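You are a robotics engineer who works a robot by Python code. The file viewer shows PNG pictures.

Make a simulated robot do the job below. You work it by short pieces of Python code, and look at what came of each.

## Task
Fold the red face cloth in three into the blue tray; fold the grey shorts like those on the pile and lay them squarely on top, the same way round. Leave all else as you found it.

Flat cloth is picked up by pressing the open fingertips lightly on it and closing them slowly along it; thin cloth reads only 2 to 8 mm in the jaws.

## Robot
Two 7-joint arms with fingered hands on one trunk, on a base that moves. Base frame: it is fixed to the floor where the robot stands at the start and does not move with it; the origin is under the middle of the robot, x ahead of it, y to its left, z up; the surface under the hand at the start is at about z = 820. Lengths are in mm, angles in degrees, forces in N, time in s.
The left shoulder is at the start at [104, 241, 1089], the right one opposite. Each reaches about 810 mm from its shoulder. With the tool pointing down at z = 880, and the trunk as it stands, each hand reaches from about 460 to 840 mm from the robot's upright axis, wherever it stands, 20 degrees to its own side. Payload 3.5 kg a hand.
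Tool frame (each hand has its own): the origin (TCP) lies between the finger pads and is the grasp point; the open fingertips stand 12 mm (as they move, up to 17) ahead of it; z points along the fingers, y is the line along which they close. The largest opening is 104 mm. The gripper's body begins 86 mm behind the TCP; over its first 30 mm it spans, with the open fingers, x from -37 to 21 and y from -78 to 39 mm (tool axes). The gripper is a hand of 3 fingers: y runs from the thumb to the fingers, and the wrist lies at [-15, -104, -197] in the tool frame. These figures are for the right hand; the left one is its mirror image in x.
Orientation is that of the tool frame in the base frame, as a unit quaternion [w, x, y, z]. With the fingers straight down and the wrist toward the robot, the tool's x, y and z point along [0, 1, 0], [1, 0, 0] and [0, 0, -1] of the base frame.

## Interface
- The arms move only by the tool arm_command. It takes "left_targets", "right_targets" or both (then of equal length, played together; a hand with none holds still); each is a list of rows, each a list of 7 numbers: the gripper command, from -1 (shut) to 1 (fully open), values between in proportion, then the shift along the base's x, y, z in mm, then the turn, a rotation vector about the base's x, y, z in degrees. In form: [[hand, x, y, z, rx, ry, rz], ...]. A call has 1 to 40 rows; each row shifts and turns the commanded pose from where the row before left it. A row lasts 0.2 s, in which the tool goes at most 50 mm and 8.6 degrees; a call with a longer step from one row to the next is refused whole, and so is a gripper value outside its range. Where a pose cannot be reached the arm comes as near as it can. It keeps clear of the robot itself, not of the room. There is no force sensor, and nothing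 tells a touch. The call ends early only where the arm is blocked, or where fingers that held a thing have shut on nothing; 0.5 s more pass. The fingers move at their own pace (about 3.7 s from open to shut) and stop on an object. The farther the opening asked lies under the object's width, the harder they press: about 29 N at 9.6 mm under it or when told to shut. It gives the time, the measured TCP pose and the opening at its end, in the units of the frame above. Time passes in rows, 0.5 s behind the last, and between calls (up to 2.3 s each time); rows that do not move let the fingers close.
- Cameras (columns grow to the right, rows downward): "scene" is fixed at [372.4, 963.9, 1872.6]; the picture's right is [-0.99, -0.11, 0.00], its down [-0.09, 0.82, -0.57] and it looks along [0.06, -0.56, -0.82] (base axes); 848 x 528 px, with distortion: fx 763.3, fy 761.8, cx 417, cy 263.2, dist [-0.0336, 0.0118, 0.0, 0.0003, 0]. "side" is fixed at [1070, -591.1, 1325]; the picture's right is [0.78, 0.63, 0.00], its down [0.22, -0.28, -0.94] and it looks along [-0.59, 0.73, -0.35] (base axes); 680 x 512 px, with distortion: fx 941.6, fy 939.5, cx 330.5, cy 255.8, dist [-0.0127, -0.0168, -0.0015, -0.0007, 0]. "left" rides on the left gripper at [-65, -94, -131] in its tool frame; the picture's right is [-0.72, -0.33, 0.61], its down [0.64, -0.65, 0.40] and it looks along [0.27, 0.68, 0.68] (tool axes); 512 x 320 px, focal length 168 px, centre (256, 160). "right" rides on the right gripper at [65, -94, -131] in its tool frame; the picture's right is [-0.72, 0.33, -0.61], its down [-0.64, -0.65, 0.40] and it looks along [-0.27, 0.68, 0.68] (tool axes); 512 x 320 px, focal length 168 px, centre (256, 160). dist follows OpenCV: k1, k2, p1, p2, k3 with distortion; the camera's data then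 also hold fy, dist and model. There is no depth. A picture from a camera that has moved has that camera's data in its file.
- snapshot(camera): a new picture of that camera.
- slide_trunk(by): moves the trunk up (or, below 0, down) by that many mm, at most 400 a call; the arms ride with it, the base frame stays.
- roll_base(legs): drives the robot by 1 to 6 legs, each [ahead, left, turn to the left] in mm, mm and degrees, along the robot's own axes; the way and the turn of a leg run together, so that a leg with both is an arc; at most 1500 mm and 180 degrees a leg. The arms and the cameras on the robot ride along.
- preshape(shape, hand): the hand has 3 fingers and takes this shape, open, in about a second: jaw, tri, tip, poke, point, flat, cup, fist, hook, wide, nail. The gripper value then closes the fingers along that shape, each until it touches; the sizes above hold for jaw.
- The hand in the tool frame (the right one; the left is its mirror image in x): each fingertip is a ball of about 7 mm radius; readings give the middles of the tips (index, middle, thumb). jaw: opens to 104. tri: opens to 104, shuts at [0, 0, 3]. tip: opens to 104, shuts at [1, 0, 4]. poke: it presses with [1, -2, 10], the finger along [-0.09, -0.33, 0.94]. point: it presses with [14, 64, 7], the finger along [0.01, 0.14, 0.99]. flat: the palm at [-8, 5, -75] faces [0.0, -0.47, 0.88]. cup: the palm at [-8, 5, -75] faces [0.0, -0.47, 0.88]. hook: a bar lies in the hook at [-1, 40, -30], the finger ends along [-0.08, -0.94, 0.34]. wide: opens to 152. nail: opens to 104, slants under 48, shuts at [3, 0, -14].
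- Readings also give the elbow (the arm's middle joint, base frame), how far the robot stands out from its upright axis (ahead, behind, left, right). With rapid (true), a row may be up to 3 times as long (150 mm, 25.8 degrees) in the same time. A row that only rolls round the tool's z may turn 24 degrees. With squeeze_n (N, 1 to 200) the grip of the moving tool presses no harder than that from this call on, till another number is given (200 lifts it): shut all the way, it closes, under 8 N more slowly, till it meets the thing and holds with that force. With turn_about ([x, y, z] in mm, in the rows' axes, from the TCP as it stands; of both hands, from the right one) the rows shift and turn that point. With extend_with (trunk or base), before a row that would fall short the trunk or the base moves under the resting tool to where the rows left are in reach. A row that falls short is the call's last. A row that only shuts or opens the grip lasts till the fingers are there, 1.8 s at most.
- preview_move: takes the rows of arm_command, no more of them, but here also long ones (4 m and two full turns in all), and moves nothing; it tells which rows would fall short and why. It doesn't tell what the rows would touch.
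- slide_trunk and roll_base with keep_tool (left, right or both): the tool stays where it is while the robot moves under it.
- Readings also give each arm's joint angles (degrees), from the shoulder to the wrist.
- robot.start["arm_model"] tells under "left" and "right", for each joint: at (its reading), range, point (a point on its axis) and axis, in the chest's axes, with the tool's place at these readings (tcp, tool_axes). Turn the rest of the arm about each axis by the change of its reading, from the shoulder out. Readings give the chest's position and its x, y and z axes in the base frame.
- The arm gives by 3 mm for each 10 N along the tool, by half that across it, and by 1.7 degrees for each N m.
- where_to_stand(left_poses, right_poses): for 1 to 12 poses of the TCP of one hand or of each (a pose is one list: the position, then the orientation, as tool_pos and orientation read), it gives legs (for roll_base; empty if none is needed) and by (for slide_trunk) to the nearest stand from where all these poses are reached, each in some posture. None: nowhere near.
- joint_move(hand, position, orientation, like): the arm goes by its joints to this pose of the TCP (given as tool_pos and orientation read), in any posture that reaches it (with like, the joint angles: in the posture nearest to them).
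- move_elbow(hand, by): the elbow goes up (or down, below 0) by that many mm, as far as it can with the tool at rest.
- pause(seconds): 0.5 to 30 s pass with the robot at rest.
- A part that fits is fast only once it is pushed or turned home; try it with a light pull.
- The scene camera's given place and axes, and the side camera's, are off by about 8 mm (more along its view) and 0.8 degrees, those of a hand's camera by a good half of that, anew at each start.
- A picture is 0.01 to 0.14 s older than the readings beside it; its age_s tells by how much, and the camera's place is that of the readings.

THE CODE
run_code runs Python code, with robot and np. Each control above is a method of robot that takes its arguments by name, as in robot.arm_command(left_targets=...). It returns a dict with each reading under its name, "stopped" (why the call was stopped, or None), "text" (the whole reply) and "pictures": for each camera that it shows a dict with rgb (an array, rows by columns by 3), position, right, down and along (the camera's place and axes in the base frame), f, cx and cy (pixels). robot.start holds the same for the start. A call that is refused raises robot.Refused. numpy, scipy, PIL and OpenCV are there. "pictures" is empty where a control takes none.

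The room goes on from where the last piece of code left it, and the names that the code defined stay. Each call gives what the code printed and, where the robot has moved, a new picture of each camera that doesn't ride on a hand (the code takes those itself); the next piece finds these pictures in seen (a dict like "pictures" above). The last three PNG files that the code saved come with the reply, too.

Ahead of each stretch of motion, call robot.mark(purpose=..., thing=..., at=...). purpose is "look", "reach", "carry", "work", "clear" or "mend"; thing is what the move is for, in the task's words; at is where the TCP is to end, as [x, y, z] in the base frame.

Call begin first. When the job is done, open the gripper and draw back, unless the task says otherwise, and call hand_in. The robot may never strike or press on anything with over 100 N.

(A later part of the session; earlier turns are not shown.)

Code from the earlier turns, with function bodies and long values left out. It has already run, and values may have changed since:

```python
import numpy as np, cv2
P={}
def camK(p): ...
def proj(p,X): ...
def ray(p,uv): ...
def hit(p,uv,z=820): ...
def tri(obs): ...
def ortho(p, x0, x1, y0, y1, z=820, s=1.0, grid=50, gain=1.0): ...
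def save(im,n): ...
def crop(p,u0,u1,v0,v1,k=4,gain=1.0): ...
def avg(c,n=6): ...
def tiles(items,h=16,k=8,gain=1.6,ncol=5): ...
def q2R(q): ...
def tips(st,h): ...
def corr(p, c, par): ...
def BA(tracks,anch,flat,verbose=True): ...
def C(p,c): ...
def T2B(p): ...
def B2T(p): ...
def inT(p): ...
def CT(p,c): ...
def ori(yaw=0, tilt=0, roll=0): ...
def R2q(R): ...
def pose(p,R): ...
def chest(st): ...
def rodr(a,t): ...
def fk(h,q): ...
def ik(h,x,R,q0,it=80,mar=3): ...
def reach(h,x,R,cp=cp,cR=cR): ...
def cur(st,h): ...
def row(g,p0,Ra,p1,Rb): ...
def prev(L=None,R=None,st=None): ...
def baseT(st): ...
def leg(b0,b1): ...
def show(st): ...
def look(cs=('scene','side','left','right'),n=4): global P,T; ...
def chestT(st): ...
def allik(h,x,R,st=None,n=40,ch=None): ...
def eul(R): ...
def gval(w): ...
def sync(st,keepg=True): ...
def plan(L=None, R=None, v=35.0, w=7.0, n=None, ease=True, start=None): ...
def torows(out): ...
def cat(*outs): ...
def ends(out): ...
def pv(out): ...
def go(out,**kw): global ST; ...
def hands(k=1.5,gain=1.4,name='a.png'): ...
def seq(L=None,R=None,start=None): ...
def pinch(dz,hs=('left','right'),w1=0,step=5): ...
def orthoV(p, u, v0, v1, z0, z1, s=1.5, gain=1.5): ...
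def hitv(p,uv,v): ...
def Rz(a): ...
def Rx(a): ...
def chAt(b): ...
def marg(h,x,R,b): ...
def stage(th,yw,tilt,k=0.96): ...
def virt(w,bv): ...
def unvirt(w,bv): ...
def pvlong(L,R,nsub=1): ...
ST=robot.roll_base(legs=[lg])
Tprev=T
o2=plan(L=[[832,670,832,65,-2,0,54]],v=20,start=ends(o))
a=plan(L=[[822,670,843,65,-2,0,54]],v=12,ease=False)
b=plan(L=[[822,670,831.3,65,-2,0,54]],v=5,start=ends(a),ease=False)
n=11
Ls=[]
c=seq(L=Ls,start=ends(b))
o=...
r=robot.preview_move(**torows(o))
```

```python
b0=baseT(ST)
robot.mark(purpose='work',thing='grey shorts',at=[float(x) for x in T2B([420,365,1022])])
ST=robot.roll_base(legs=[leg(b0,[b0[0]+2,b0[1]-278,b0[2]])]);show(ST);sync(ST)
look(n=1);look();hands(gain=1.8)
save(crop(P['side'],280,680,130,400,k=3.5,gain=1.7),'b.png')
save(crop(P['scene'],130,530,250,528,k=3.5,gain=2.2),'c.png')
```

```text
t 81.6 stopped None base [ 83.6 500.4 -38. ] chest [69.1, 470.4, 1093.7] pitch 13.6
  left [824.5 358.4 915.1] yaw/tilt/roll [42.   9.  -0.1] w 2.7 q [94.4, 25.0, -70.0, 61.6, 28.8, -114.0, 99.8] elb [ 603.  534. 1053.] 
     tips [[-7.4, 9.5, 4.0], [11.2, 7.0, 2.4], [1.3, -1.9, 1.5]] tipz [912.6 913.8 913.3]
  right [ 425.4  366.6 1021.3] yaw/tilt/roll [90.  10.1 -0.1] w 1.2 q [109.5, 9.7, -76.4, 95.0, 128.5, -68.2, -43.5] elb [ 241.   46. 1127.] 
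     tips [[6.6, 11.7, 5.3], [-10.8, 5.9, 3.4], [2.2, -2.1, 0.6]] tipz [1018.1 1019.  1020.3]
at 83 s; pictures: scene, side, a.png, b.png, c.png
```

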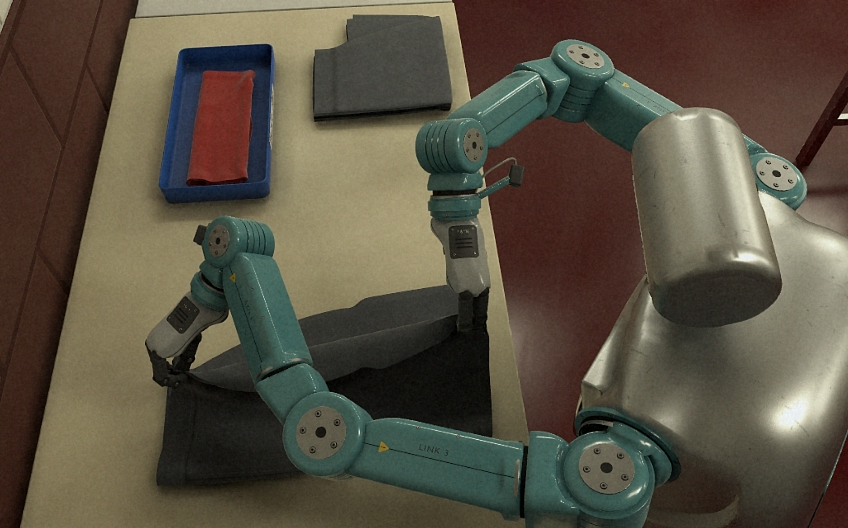

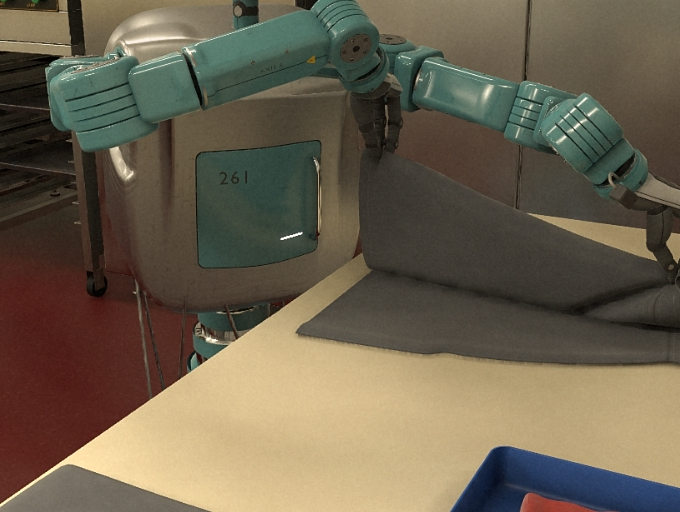

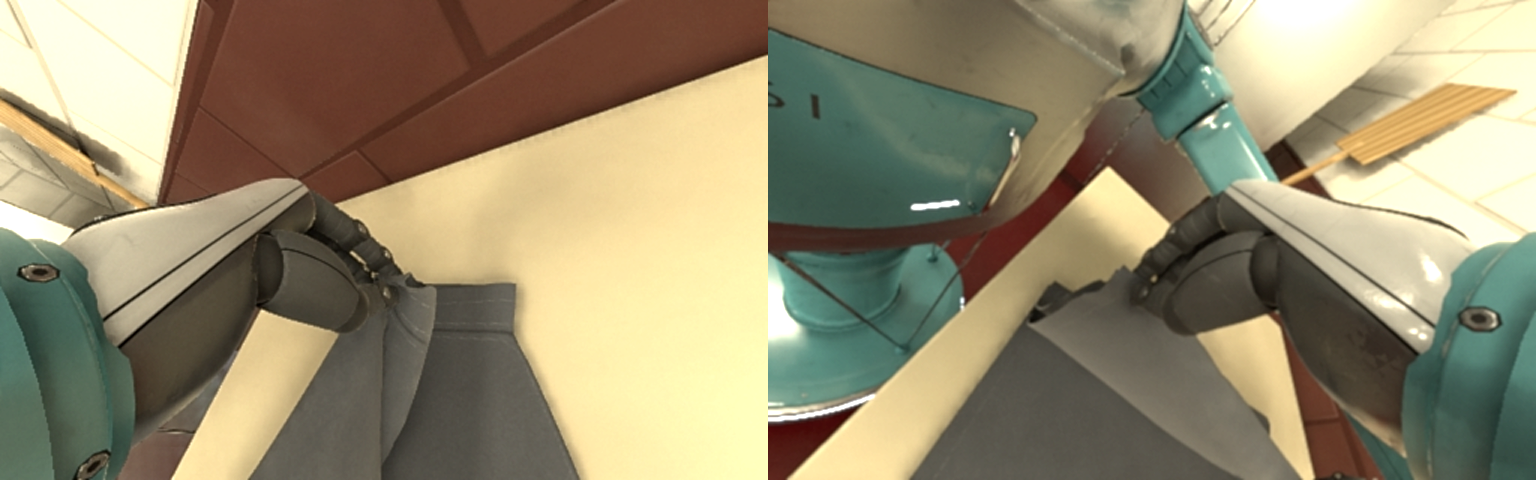

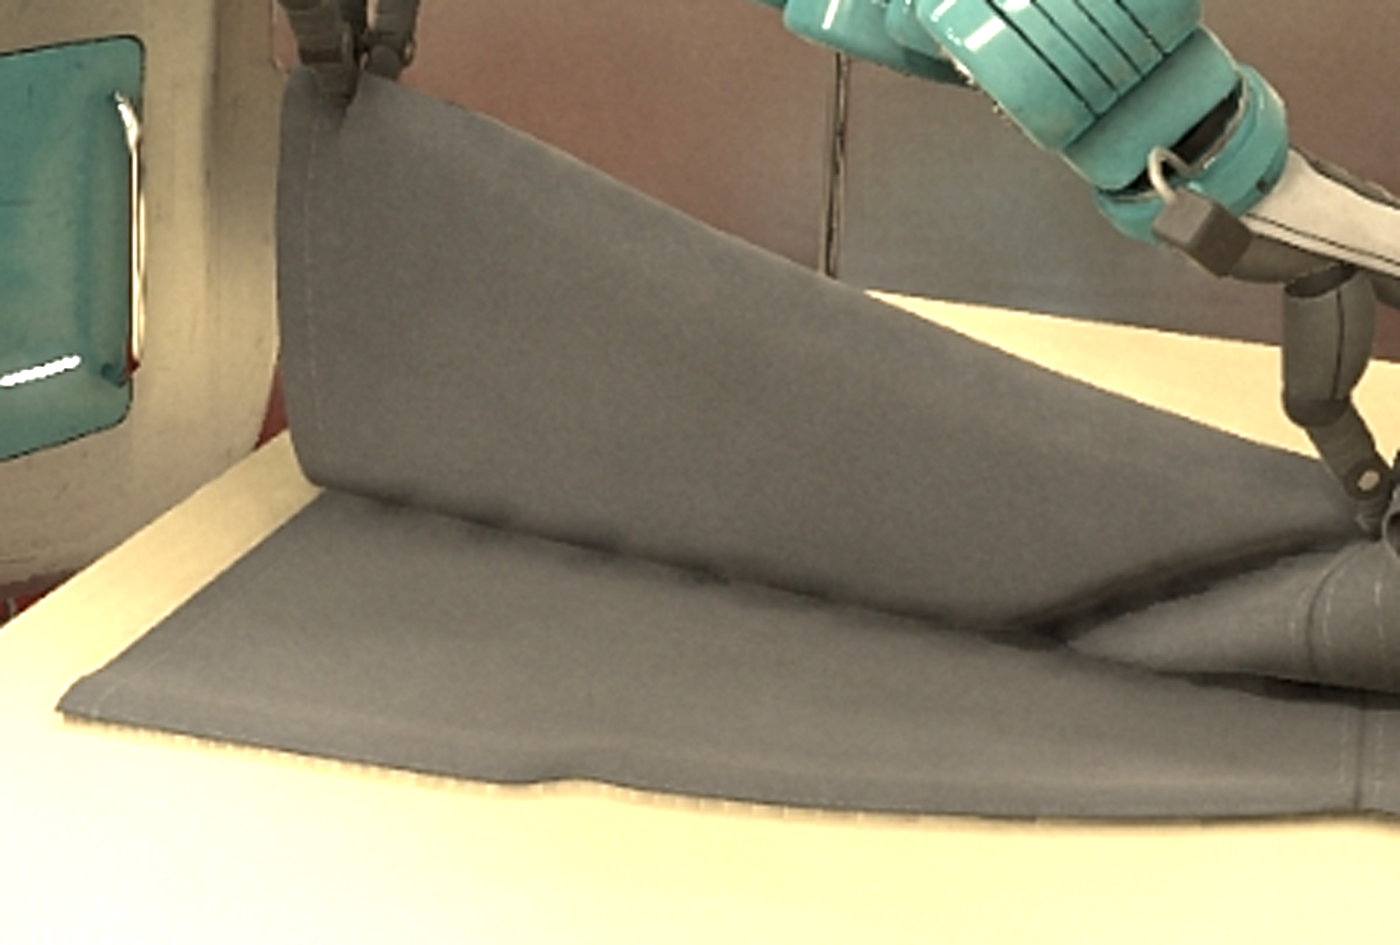

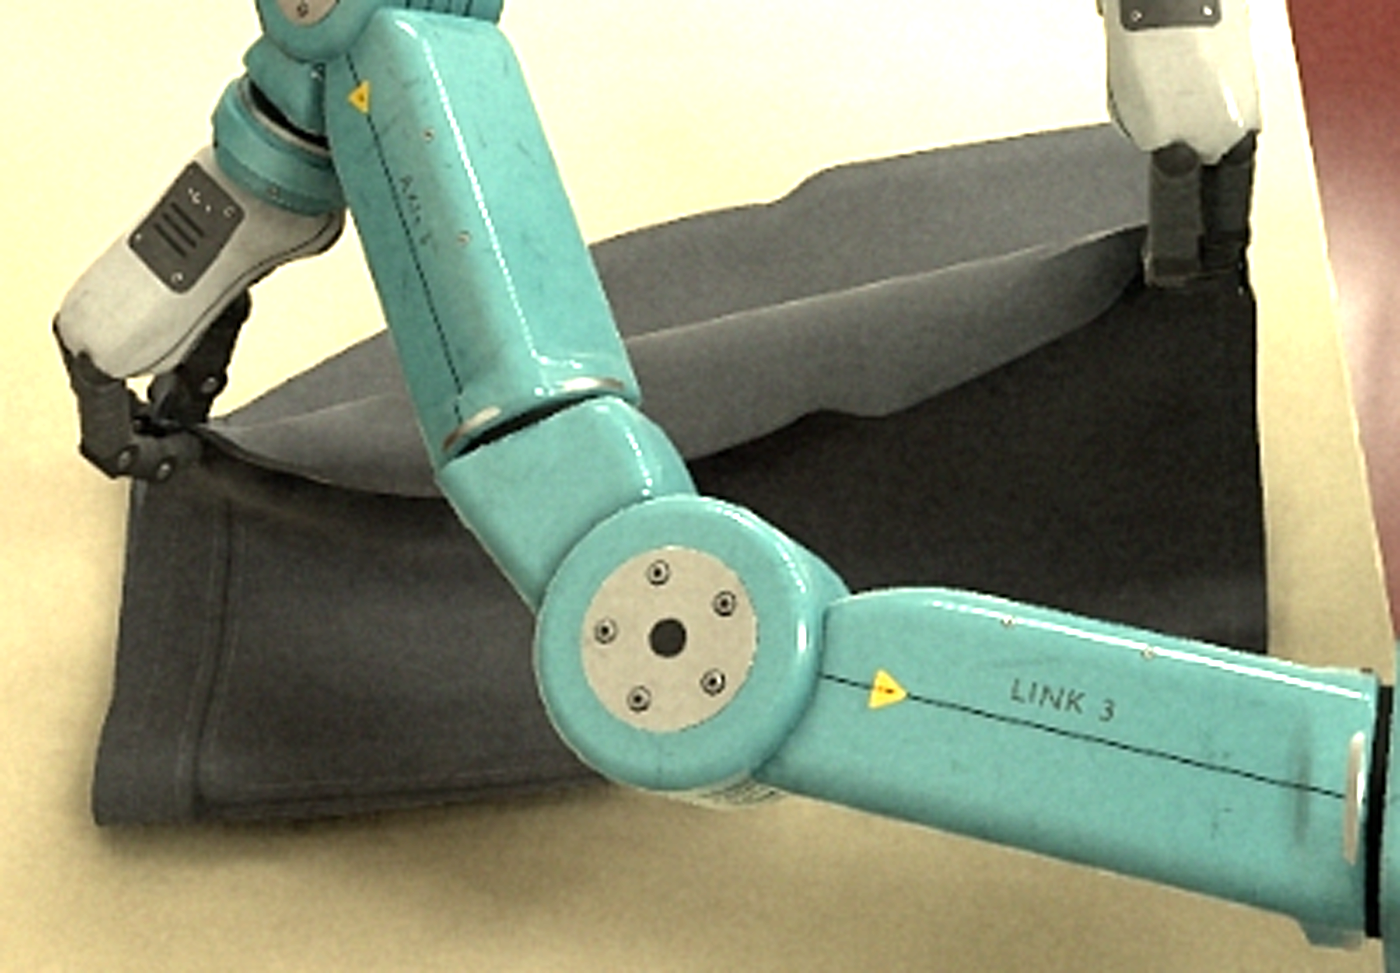

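```python
o=plan(L=[[825,354,910,37,12,0,0],[826,346,893,32,17,0,0],[827,337,872,28,22,0,0],[827,333,853,25,25,0,0]],R=[[424,300,1003,90,17,0,0],[423,245,950,90,26,0,0],[423,212,893,90,33,0,0],[423,201,854,90,38,0,0]],v=20)
r=robot.preview_move(**torows(o));print(r['text'][:300])
if 'every row' in r['text']:
    robot.mark(purpose='work',thing='grey shorts',at=[float(x) for x in T2B([423,201,854])])
    go(o);look(n=1);look();hands(gain=1.8)
    save(crop(P['side'],280,680,200,400,k=3.5,gain=1.7),'b.png')
    save(crop(P['scene'],130,530,230,528,k=3.5,gain=2.2),'c.png')
```

```text
every row is in reach
left fingertips at the last pose, as now bent (base frame): [[766.0, 477.0, 853.0], [753.0, 492.0, 855.0], [751.0, 477.0, 851.0]]
right fingertips at the last pose, as now bent (base frame): [[370.0, 285.0, 857.0], [388.0, 283.0, 855.0], [377.0, 274.0, 852.0]]
t 85.8 stopped None base [ 83.6 499.9 -38. ] chest [69.0, 470.1, 1094.1] pitch 13.6
  left [826.6 332.  853.1] yaw/tilt/roll [25.1 25.  -0.3] w 2.7 q [86.6, 26.1, -80.7, 71.6, 15.1, -104.1, 101.8] elb [ 597.  543. 1011.] 
     tips [[-7.4, 9.5, 4.0], [11.2, 7.0, 2.4], [1.3, -1.9, 1.5]] tipz [853.5 853.8 850.9]
  right [423.3 200.5 854. ] yaw/tilt/roll [90.2 37.9 -0.3] w 1.2 q [76.0, 24.7, -69.8, 69.5, 139.1, -87.1, -91.1] elb [159.  10. 966.] 
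     tips [[6.6, 11.7, 5.3], [-10.8, 5.9, 3.4], [2.2, -2.1, 0.6]] tipz [857.  855.  852.2]
  err left [-0.4 -1.   0.1]
  err right [ 0.3 -0.5  0. ]
at 86 s; pictures: scene, side, a.png, b.png, c.png
```

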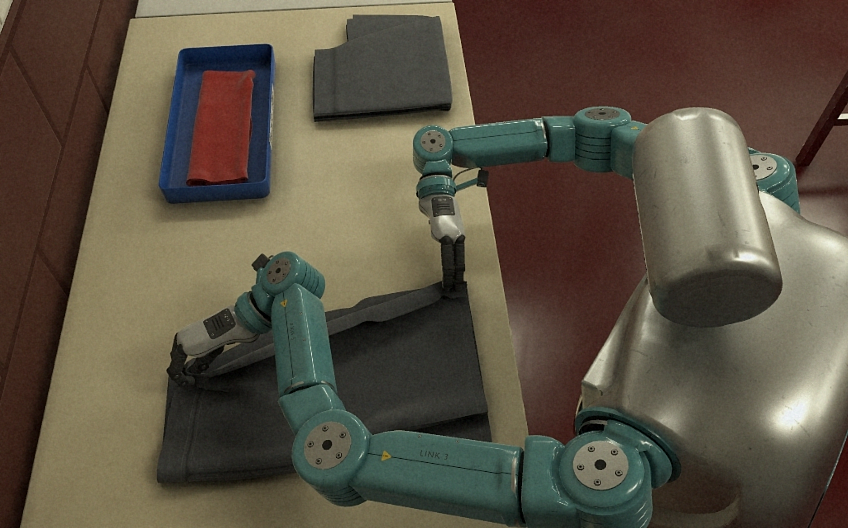

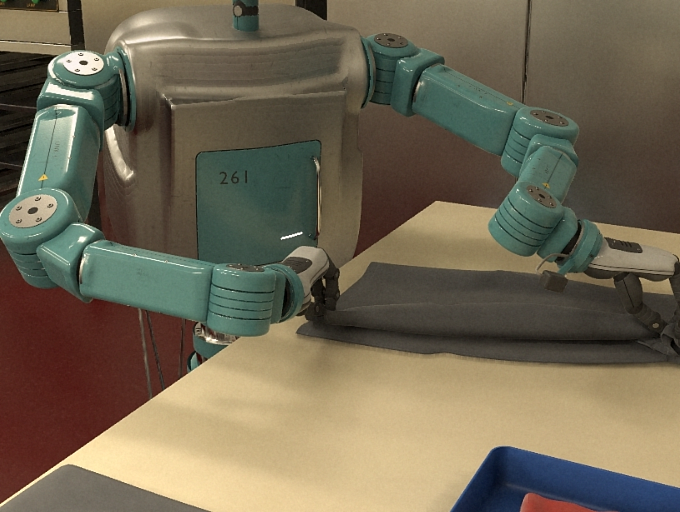

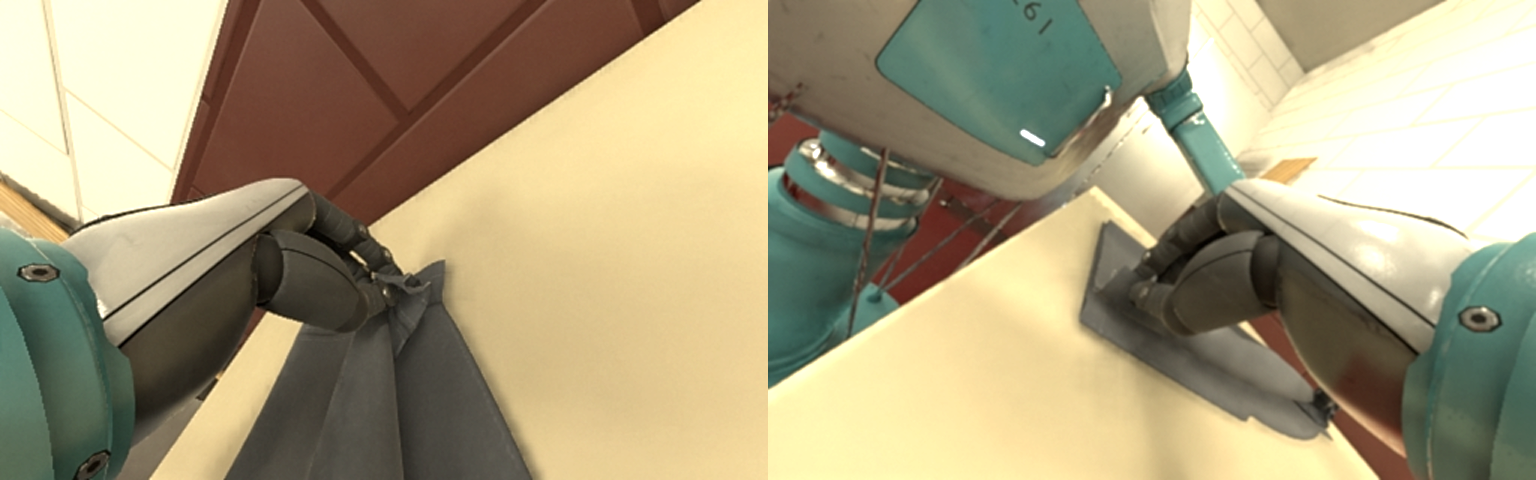

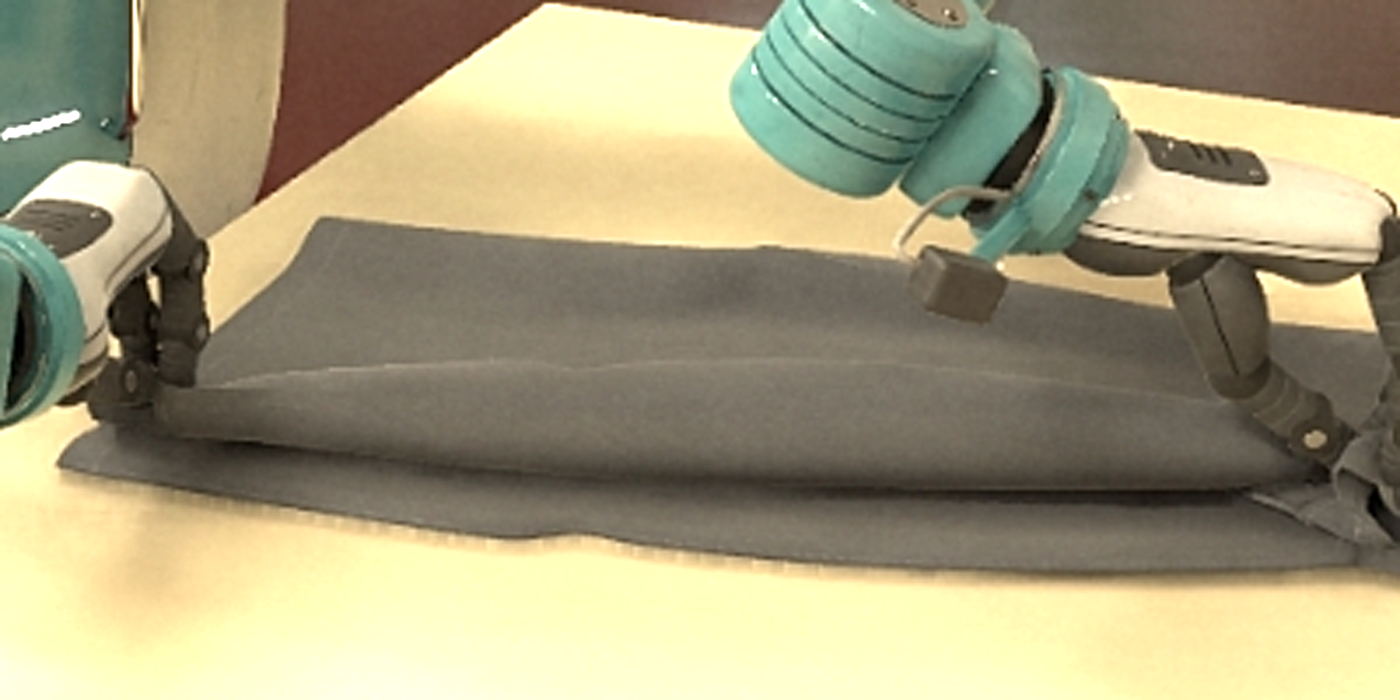

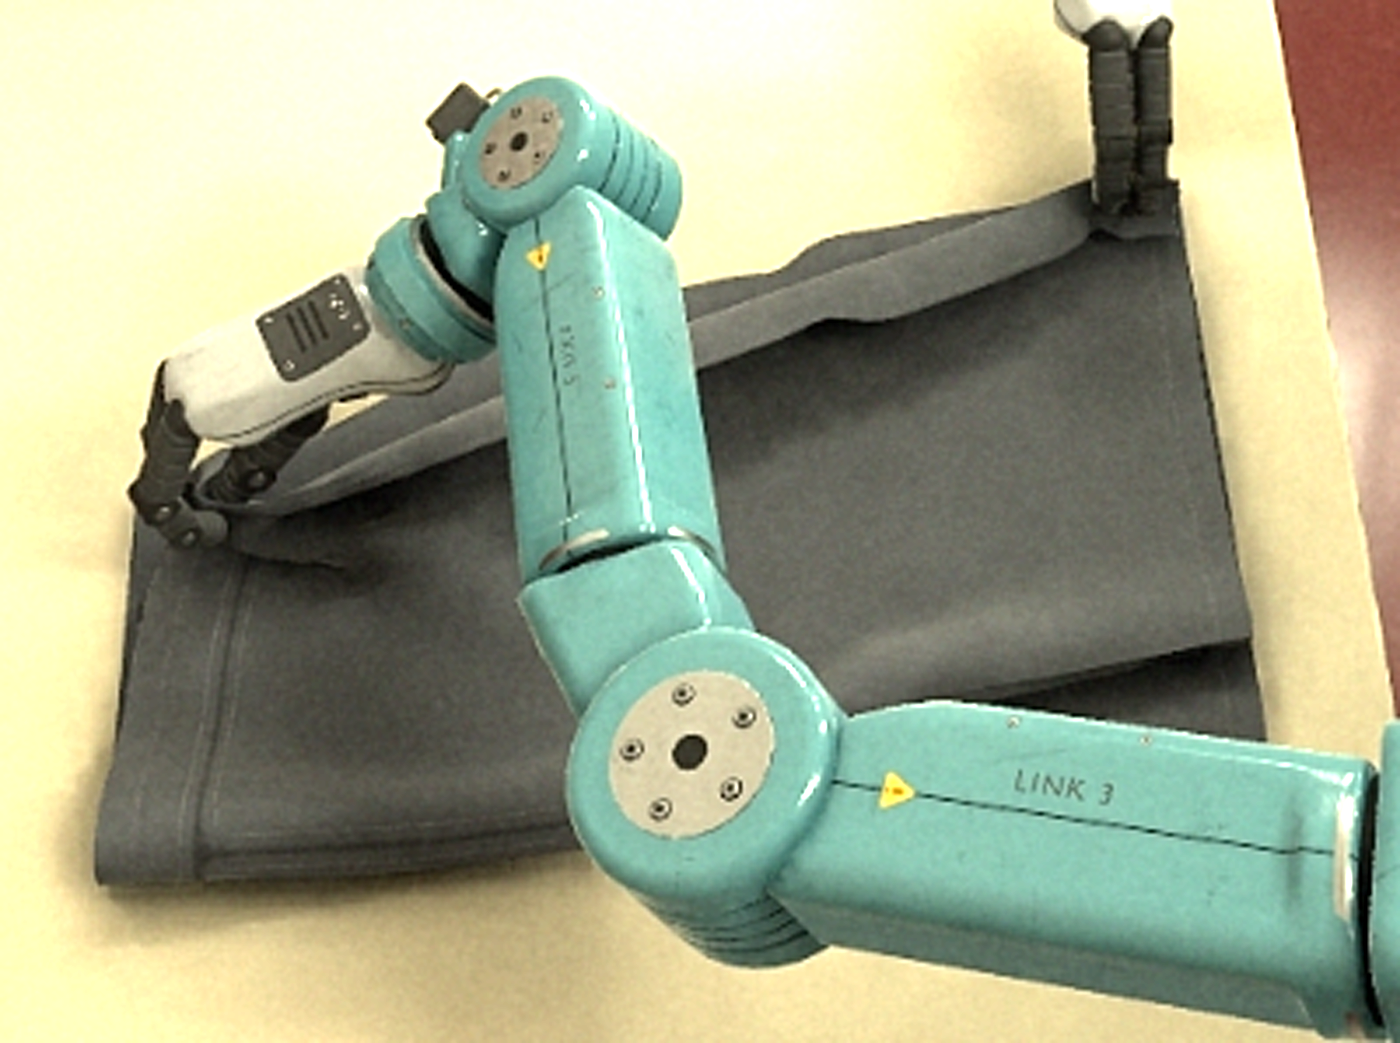

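```python
print('top inner hem',tri([(T['scene'],(487.1,412)),(T['side'],(371,262)),(T['right'],((1104-768)/1.5,222/1.5))]))
print('bottom outer hem',tri([(T['side'],(296.5,332.5)),(T['right'],((1080-768)/1.5,318/1.5))]))
save(ortho(T['scene'],340,920,130,600,z=835,s=1.7,gain=2.2),'a.png')
save(np.hstack([crop(P['right'],180,300,120,240,k=6,gain=2.2),crop(P['left'],215,335,140,260,k=6,gain=2.2)]),'b.png')
```

```text
top inner hem (array([391.40219862, 420.41139334, 834.79547126]), [1.5, 5.2, 4.9])
bottom outer hem (array([398.15040923, 182.44520991, 822.97287814]), [0.8, 0.8])
at 86 s; pictures: a.png, b.png
```

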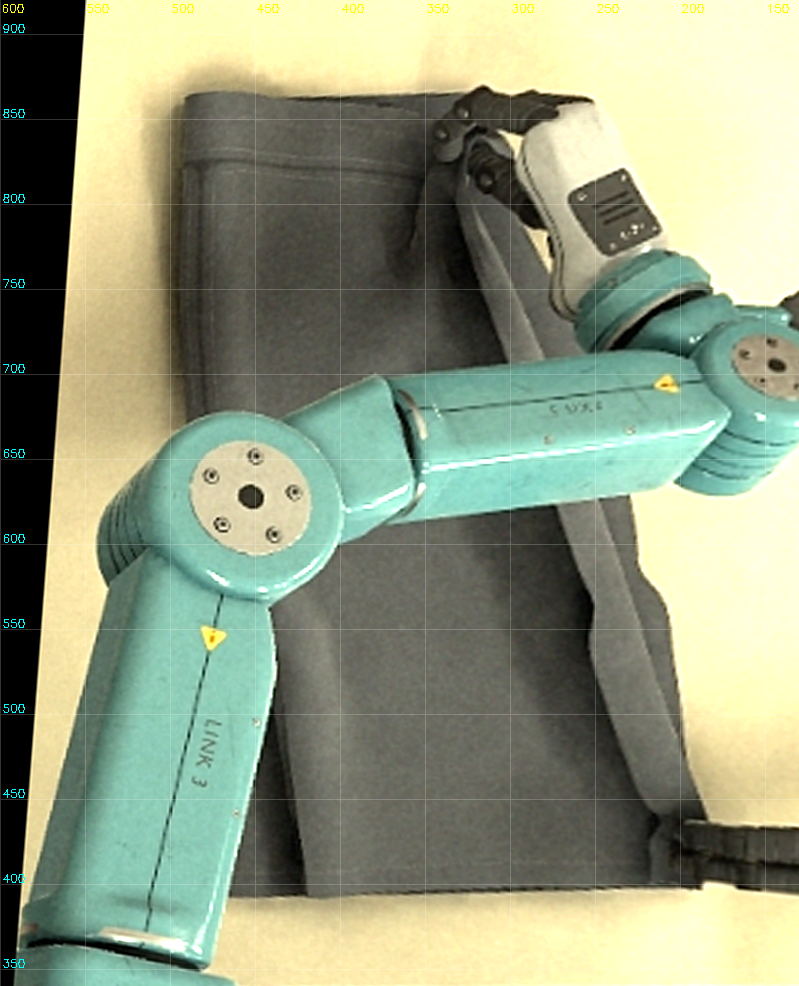

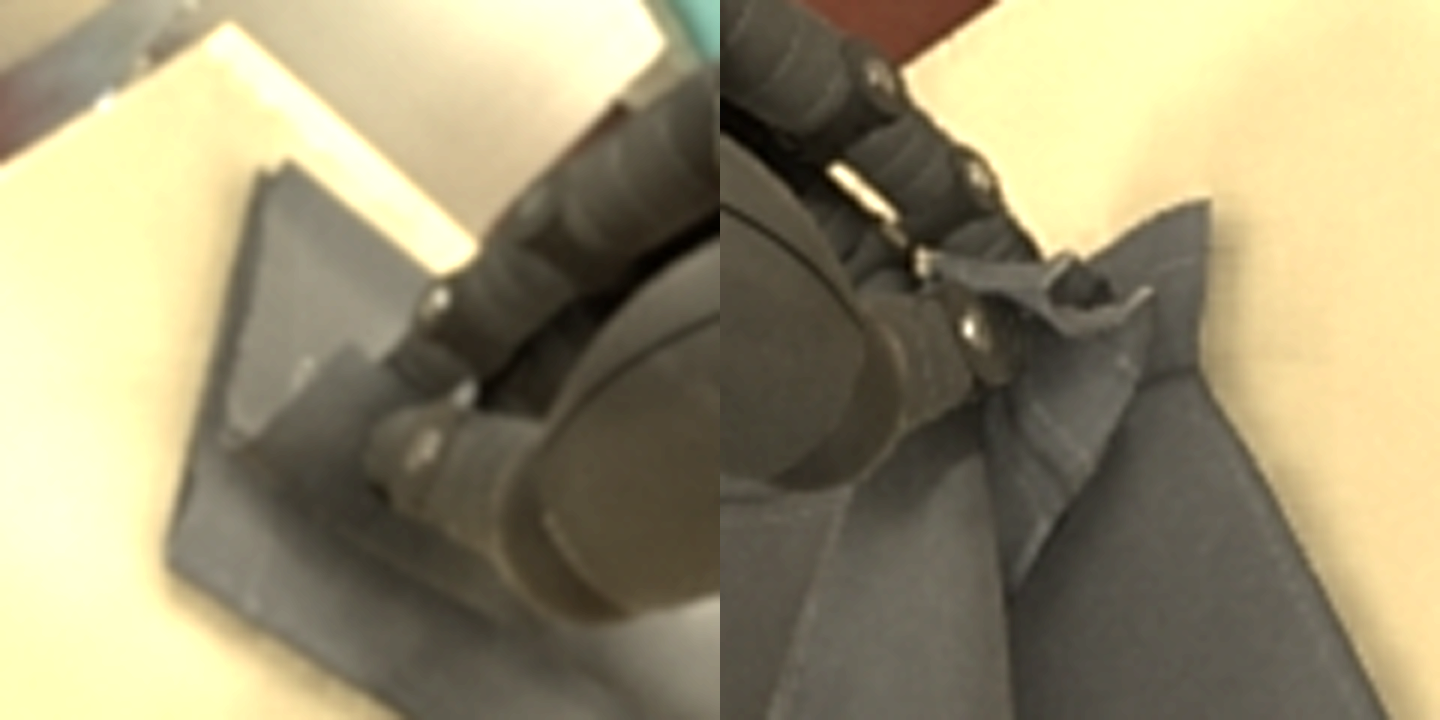

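```python
Lw=[[826,345,880,27,22,0,0],[826,385,922,30,18,0,0],[826,430,962,32,14,0,0],[826,466,986,33,12,0,0],[826,468,972,33,12,0,0],[826,445,950,32,15,0,0],[826,408,912,29,19,0,0],[826,372,877,27,23,0,0],[827,354,856,25,25,0,0]]
Rw=[[423,228,905,90,34,0,0],[423,300,985,90,28,0,0],[423,390,1065,90,22,0,0],[423,465,1108,90,18,0,0],[423,464,1092,90,18,0,0],[423,422,1047,90,22,0,0],[423,345,970,90,29,0,0],[423,275,899,90,35,0,0],[423,245,858,90,38,0,0]]
a=plan(L=Lw[:4],R=Rw[:4],v=34)
b=plan(L=Lw[4:],R=Rw[4:],v=24,start=ends(a))
r=robot.preview_move(**torows(cat(a,b)));print(len(cat(a,b)['left']),r['text'][:300])
if 'every row' in r['text']:
    robot.mark(purpose='mend',thing='grey shorts',at=[float(x) for x in T2B([423,245,858])])
    go(cat(a,b));look(n=1);look()
    save(ortho(T['scene'],340,920,130,600,z=835,s=1.7,gain=2.2),'a.png')
    save(crop(P['side'],280,680,200,400,k=3.5,gain=1.7),'b.png')
    save(np.hstack([crop(P['right'],180,300,120,240,k=6,gain=2.2),crop(P['left'],215,335,140,260,k=6,gain=2.2)]),'c.png')
```

```text
29 every row is in reach
left fingertips at the last pose, as now bent (base frame): [[762.0, 497.0, 857.0], [749.0, 512.0, 858.0], [747.0, 498.0, 855.0]]
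right fingertips at the last pose, as now bent (base frame): [[362.0, 328.0, 861.0], [380.0, 326.0, 859.0], [369.0, 317.0, 856.0]]
t 92.7 stopped None base [ 83.6 499.9 -38. ] chest [69.2, 470.1, 1093.6] pitch 13.6
  left [826.9 353.8 856.5] yaw/tilt/roll [25.  24.9 -0.3] w 2.7 q [90.4, 31.1, -87.4, 77.7, 20.9, -104.2, 105.8] elb [ 607.  565. 1028.] 
     tips [[-7.4, 9.5, 4.0], [11.2, 7.0, 2.4], [1.7, -0.1, 1.1]] tipz [856.9 857.2 855.5]
  right [422.9 245.8 858.2] yaw/tilt/roll [90.1 37.7  0. ] w 1.2 q [76.3, 24.6, -73.1, 78.2, 139.5, -78.4, -87.4] elb [160.  10. 965.] 
     tips [[7.8, 9.9, 5.1], [-10.8, 5.9, 3.4], [2.2, -2.1, 0.6]] tipz [860.2 859.1 856.4]
  err left [-0.1 -0.2  0.5]
  err right [-0.1  0.8  0.2]
at 93 s; pictures: scene, side, a.png, b.png, c.png
```

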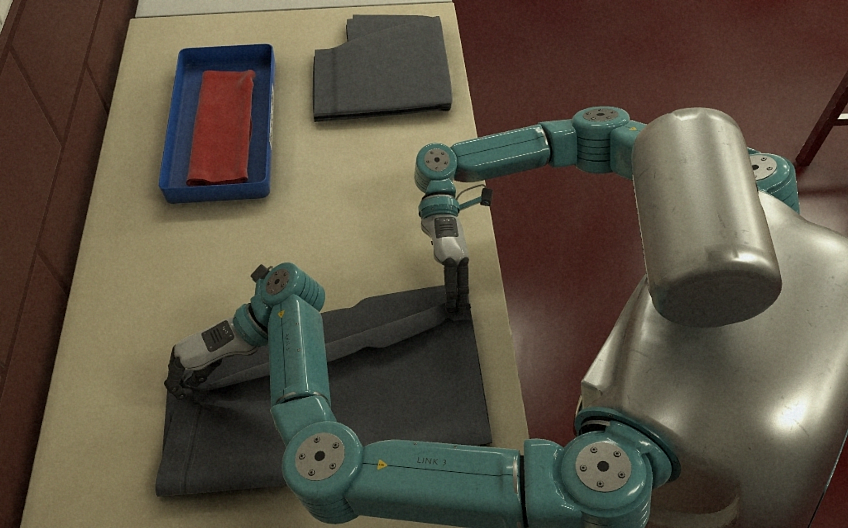

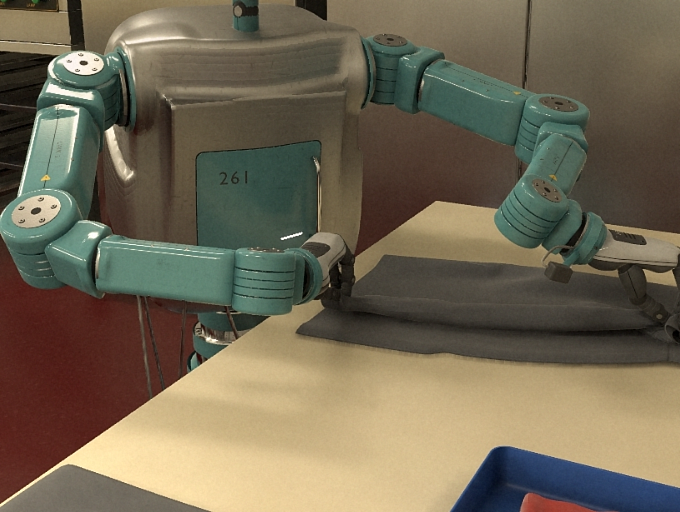

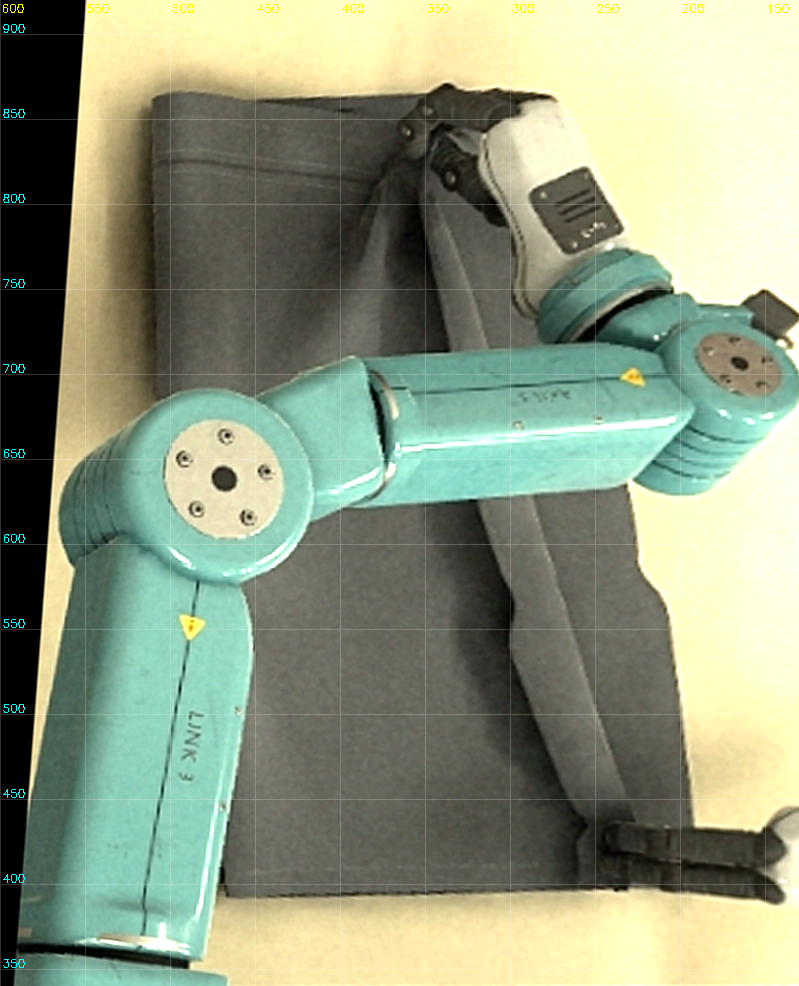

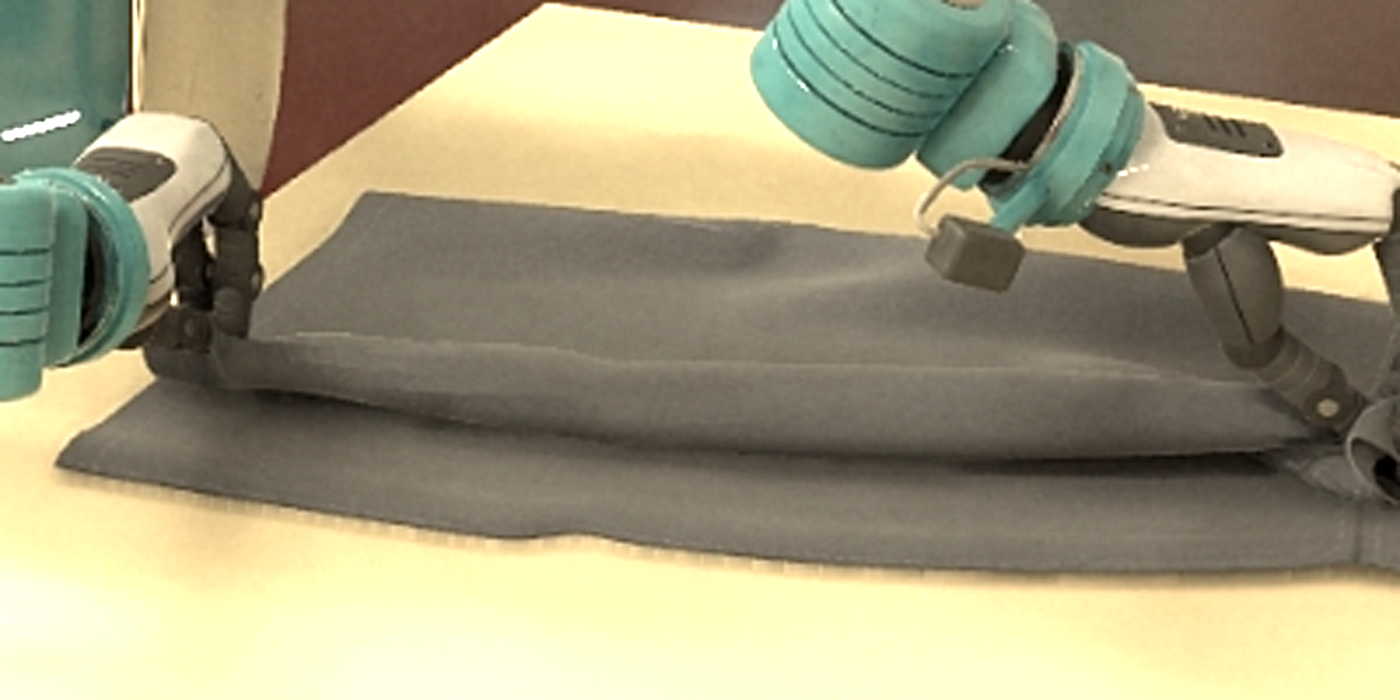

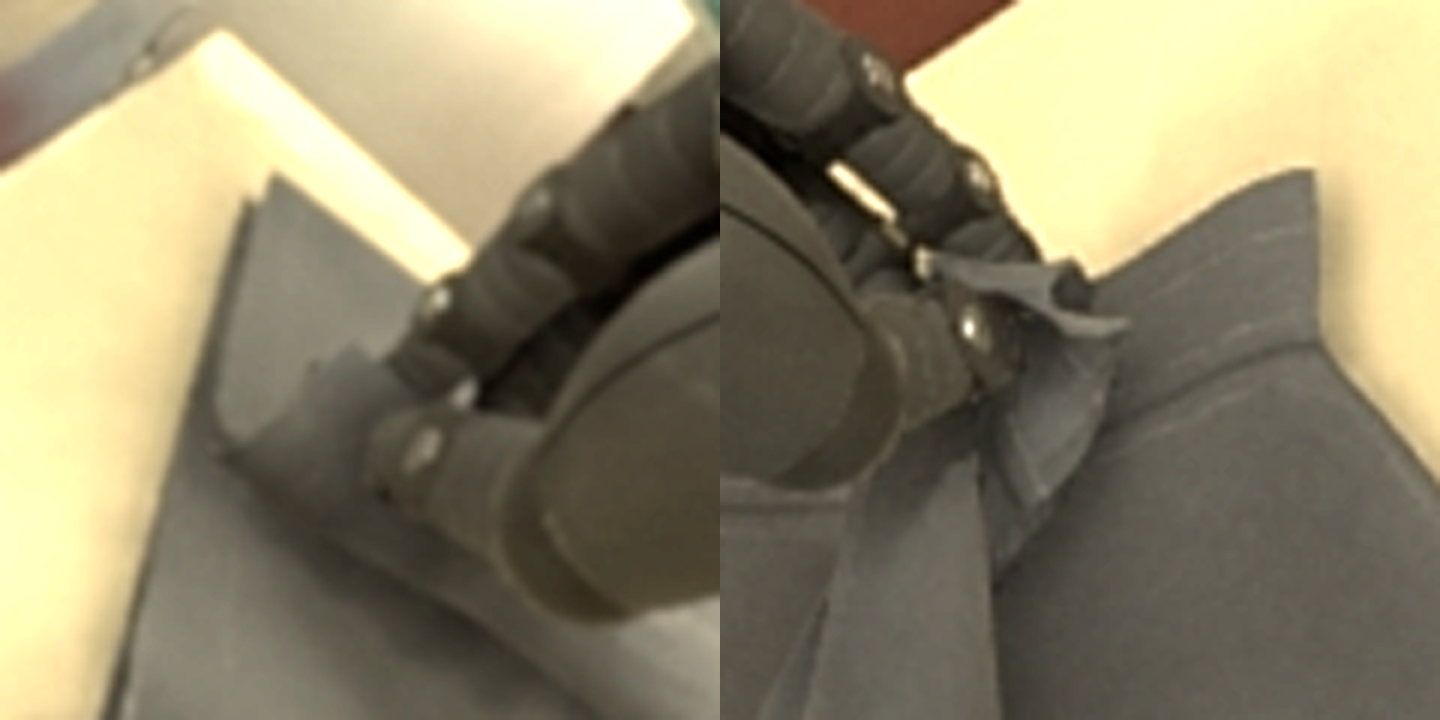

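```python
robot.mark(purpose='clear',thing='grey shorts',at=[float(x) for x in T2B([810,285,915])])
a=plan(L=[[828,344,856,25,25,0,0]],R=[[423,240,857,90,38,0,0]],v=5,ease=False)
Ls=[[828,344-2*i,856+1.1*i,25,25,0,22] for i in range(1,6)];Rs=[[423,240-2.5*i,857+1.2*i,90,38,0,22] for i in range(1,6)]
b=seq(L=Ls,R=Rs,start=ends(a))
c=plan(L=[[828,305,861,22,25,0,22],[824,285,872,15,24,0,26],[800,285,925,0,18,0,36]],R=[[423,190,861,90,38,0,22],[423,160,872,85,34,0,26],[440,150,925,68,22,0,36]],v=16,start=ends(b))
o=cat(a,b,c);r=robot.preview_move(**torows(o));print(len(o['left']),r['text'][:300])
if 'every row' in r['text']:
    go(o);look(n=1);look();hands(gain=1.8)
    save(np.hstack([ortho(T['scene'],340,920,130,600,z=835,s=1.5,gain=2.2),ortho(T['side'],340,920,130,600,z=835,s=1.5,gain=1.7)]),'c.png')
    save(crop(P['side'],280,680,200,400,k=3.5,gain=1.7),'b.png')
```

```text
18 every row is in reach
left fingertips at the last pose, as now bent (base frame): [[747.0, 419.0, 924.0], [741.0, 438.0, 926.0], [735.0, 426.0, 924.0]]
right fingertips at the last pose, as now bent (base frame): [[400.0, 240.0, 924.0], [416.0, 232.0, 925.0], [403.0, 227.0, 923.0]]
t 96.7 stopped None base [ 83.6 499.9 -38. ] chest [68.7, 470.1, 1094.5] pitch 13.5
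  left [799.7 284.4 925.1] yaw/tilt/roll [-0.1 17.9 -0.1] w 36.6 q [98.5, 34.2, -84.2, 87.1, 30.8, -92.1, 88.1] elb [ 615.  578. 1070.] 
     tips [[-5.9, 24.3, 3.3], [11.8, 24.6, 4.0], [0.3, -26.3, 3.2]] tipz [929.4 928.8 914. ]
  right [439.  150.4 925.8] yaw/tilt/roll [67.9 22.2 -0.2] w 34.5 q [90.5, 38.8, -74.5, 89.4, 131.7, -66.7, -65.8] elb [ 110.  -36. 1040.] 
     tips [[6.8, 25.2, 4.2], [-11.1, 24.5, 3.9], [-1.1, -25.4, 3.3]] tipz [931.4 931.5 913.2]
  err left [-0.3 -0.6  0.1]
  err right [-1.   0.4  0.8]
at 97 s; pictures: scene, side, a.png, c.png, b.png
```

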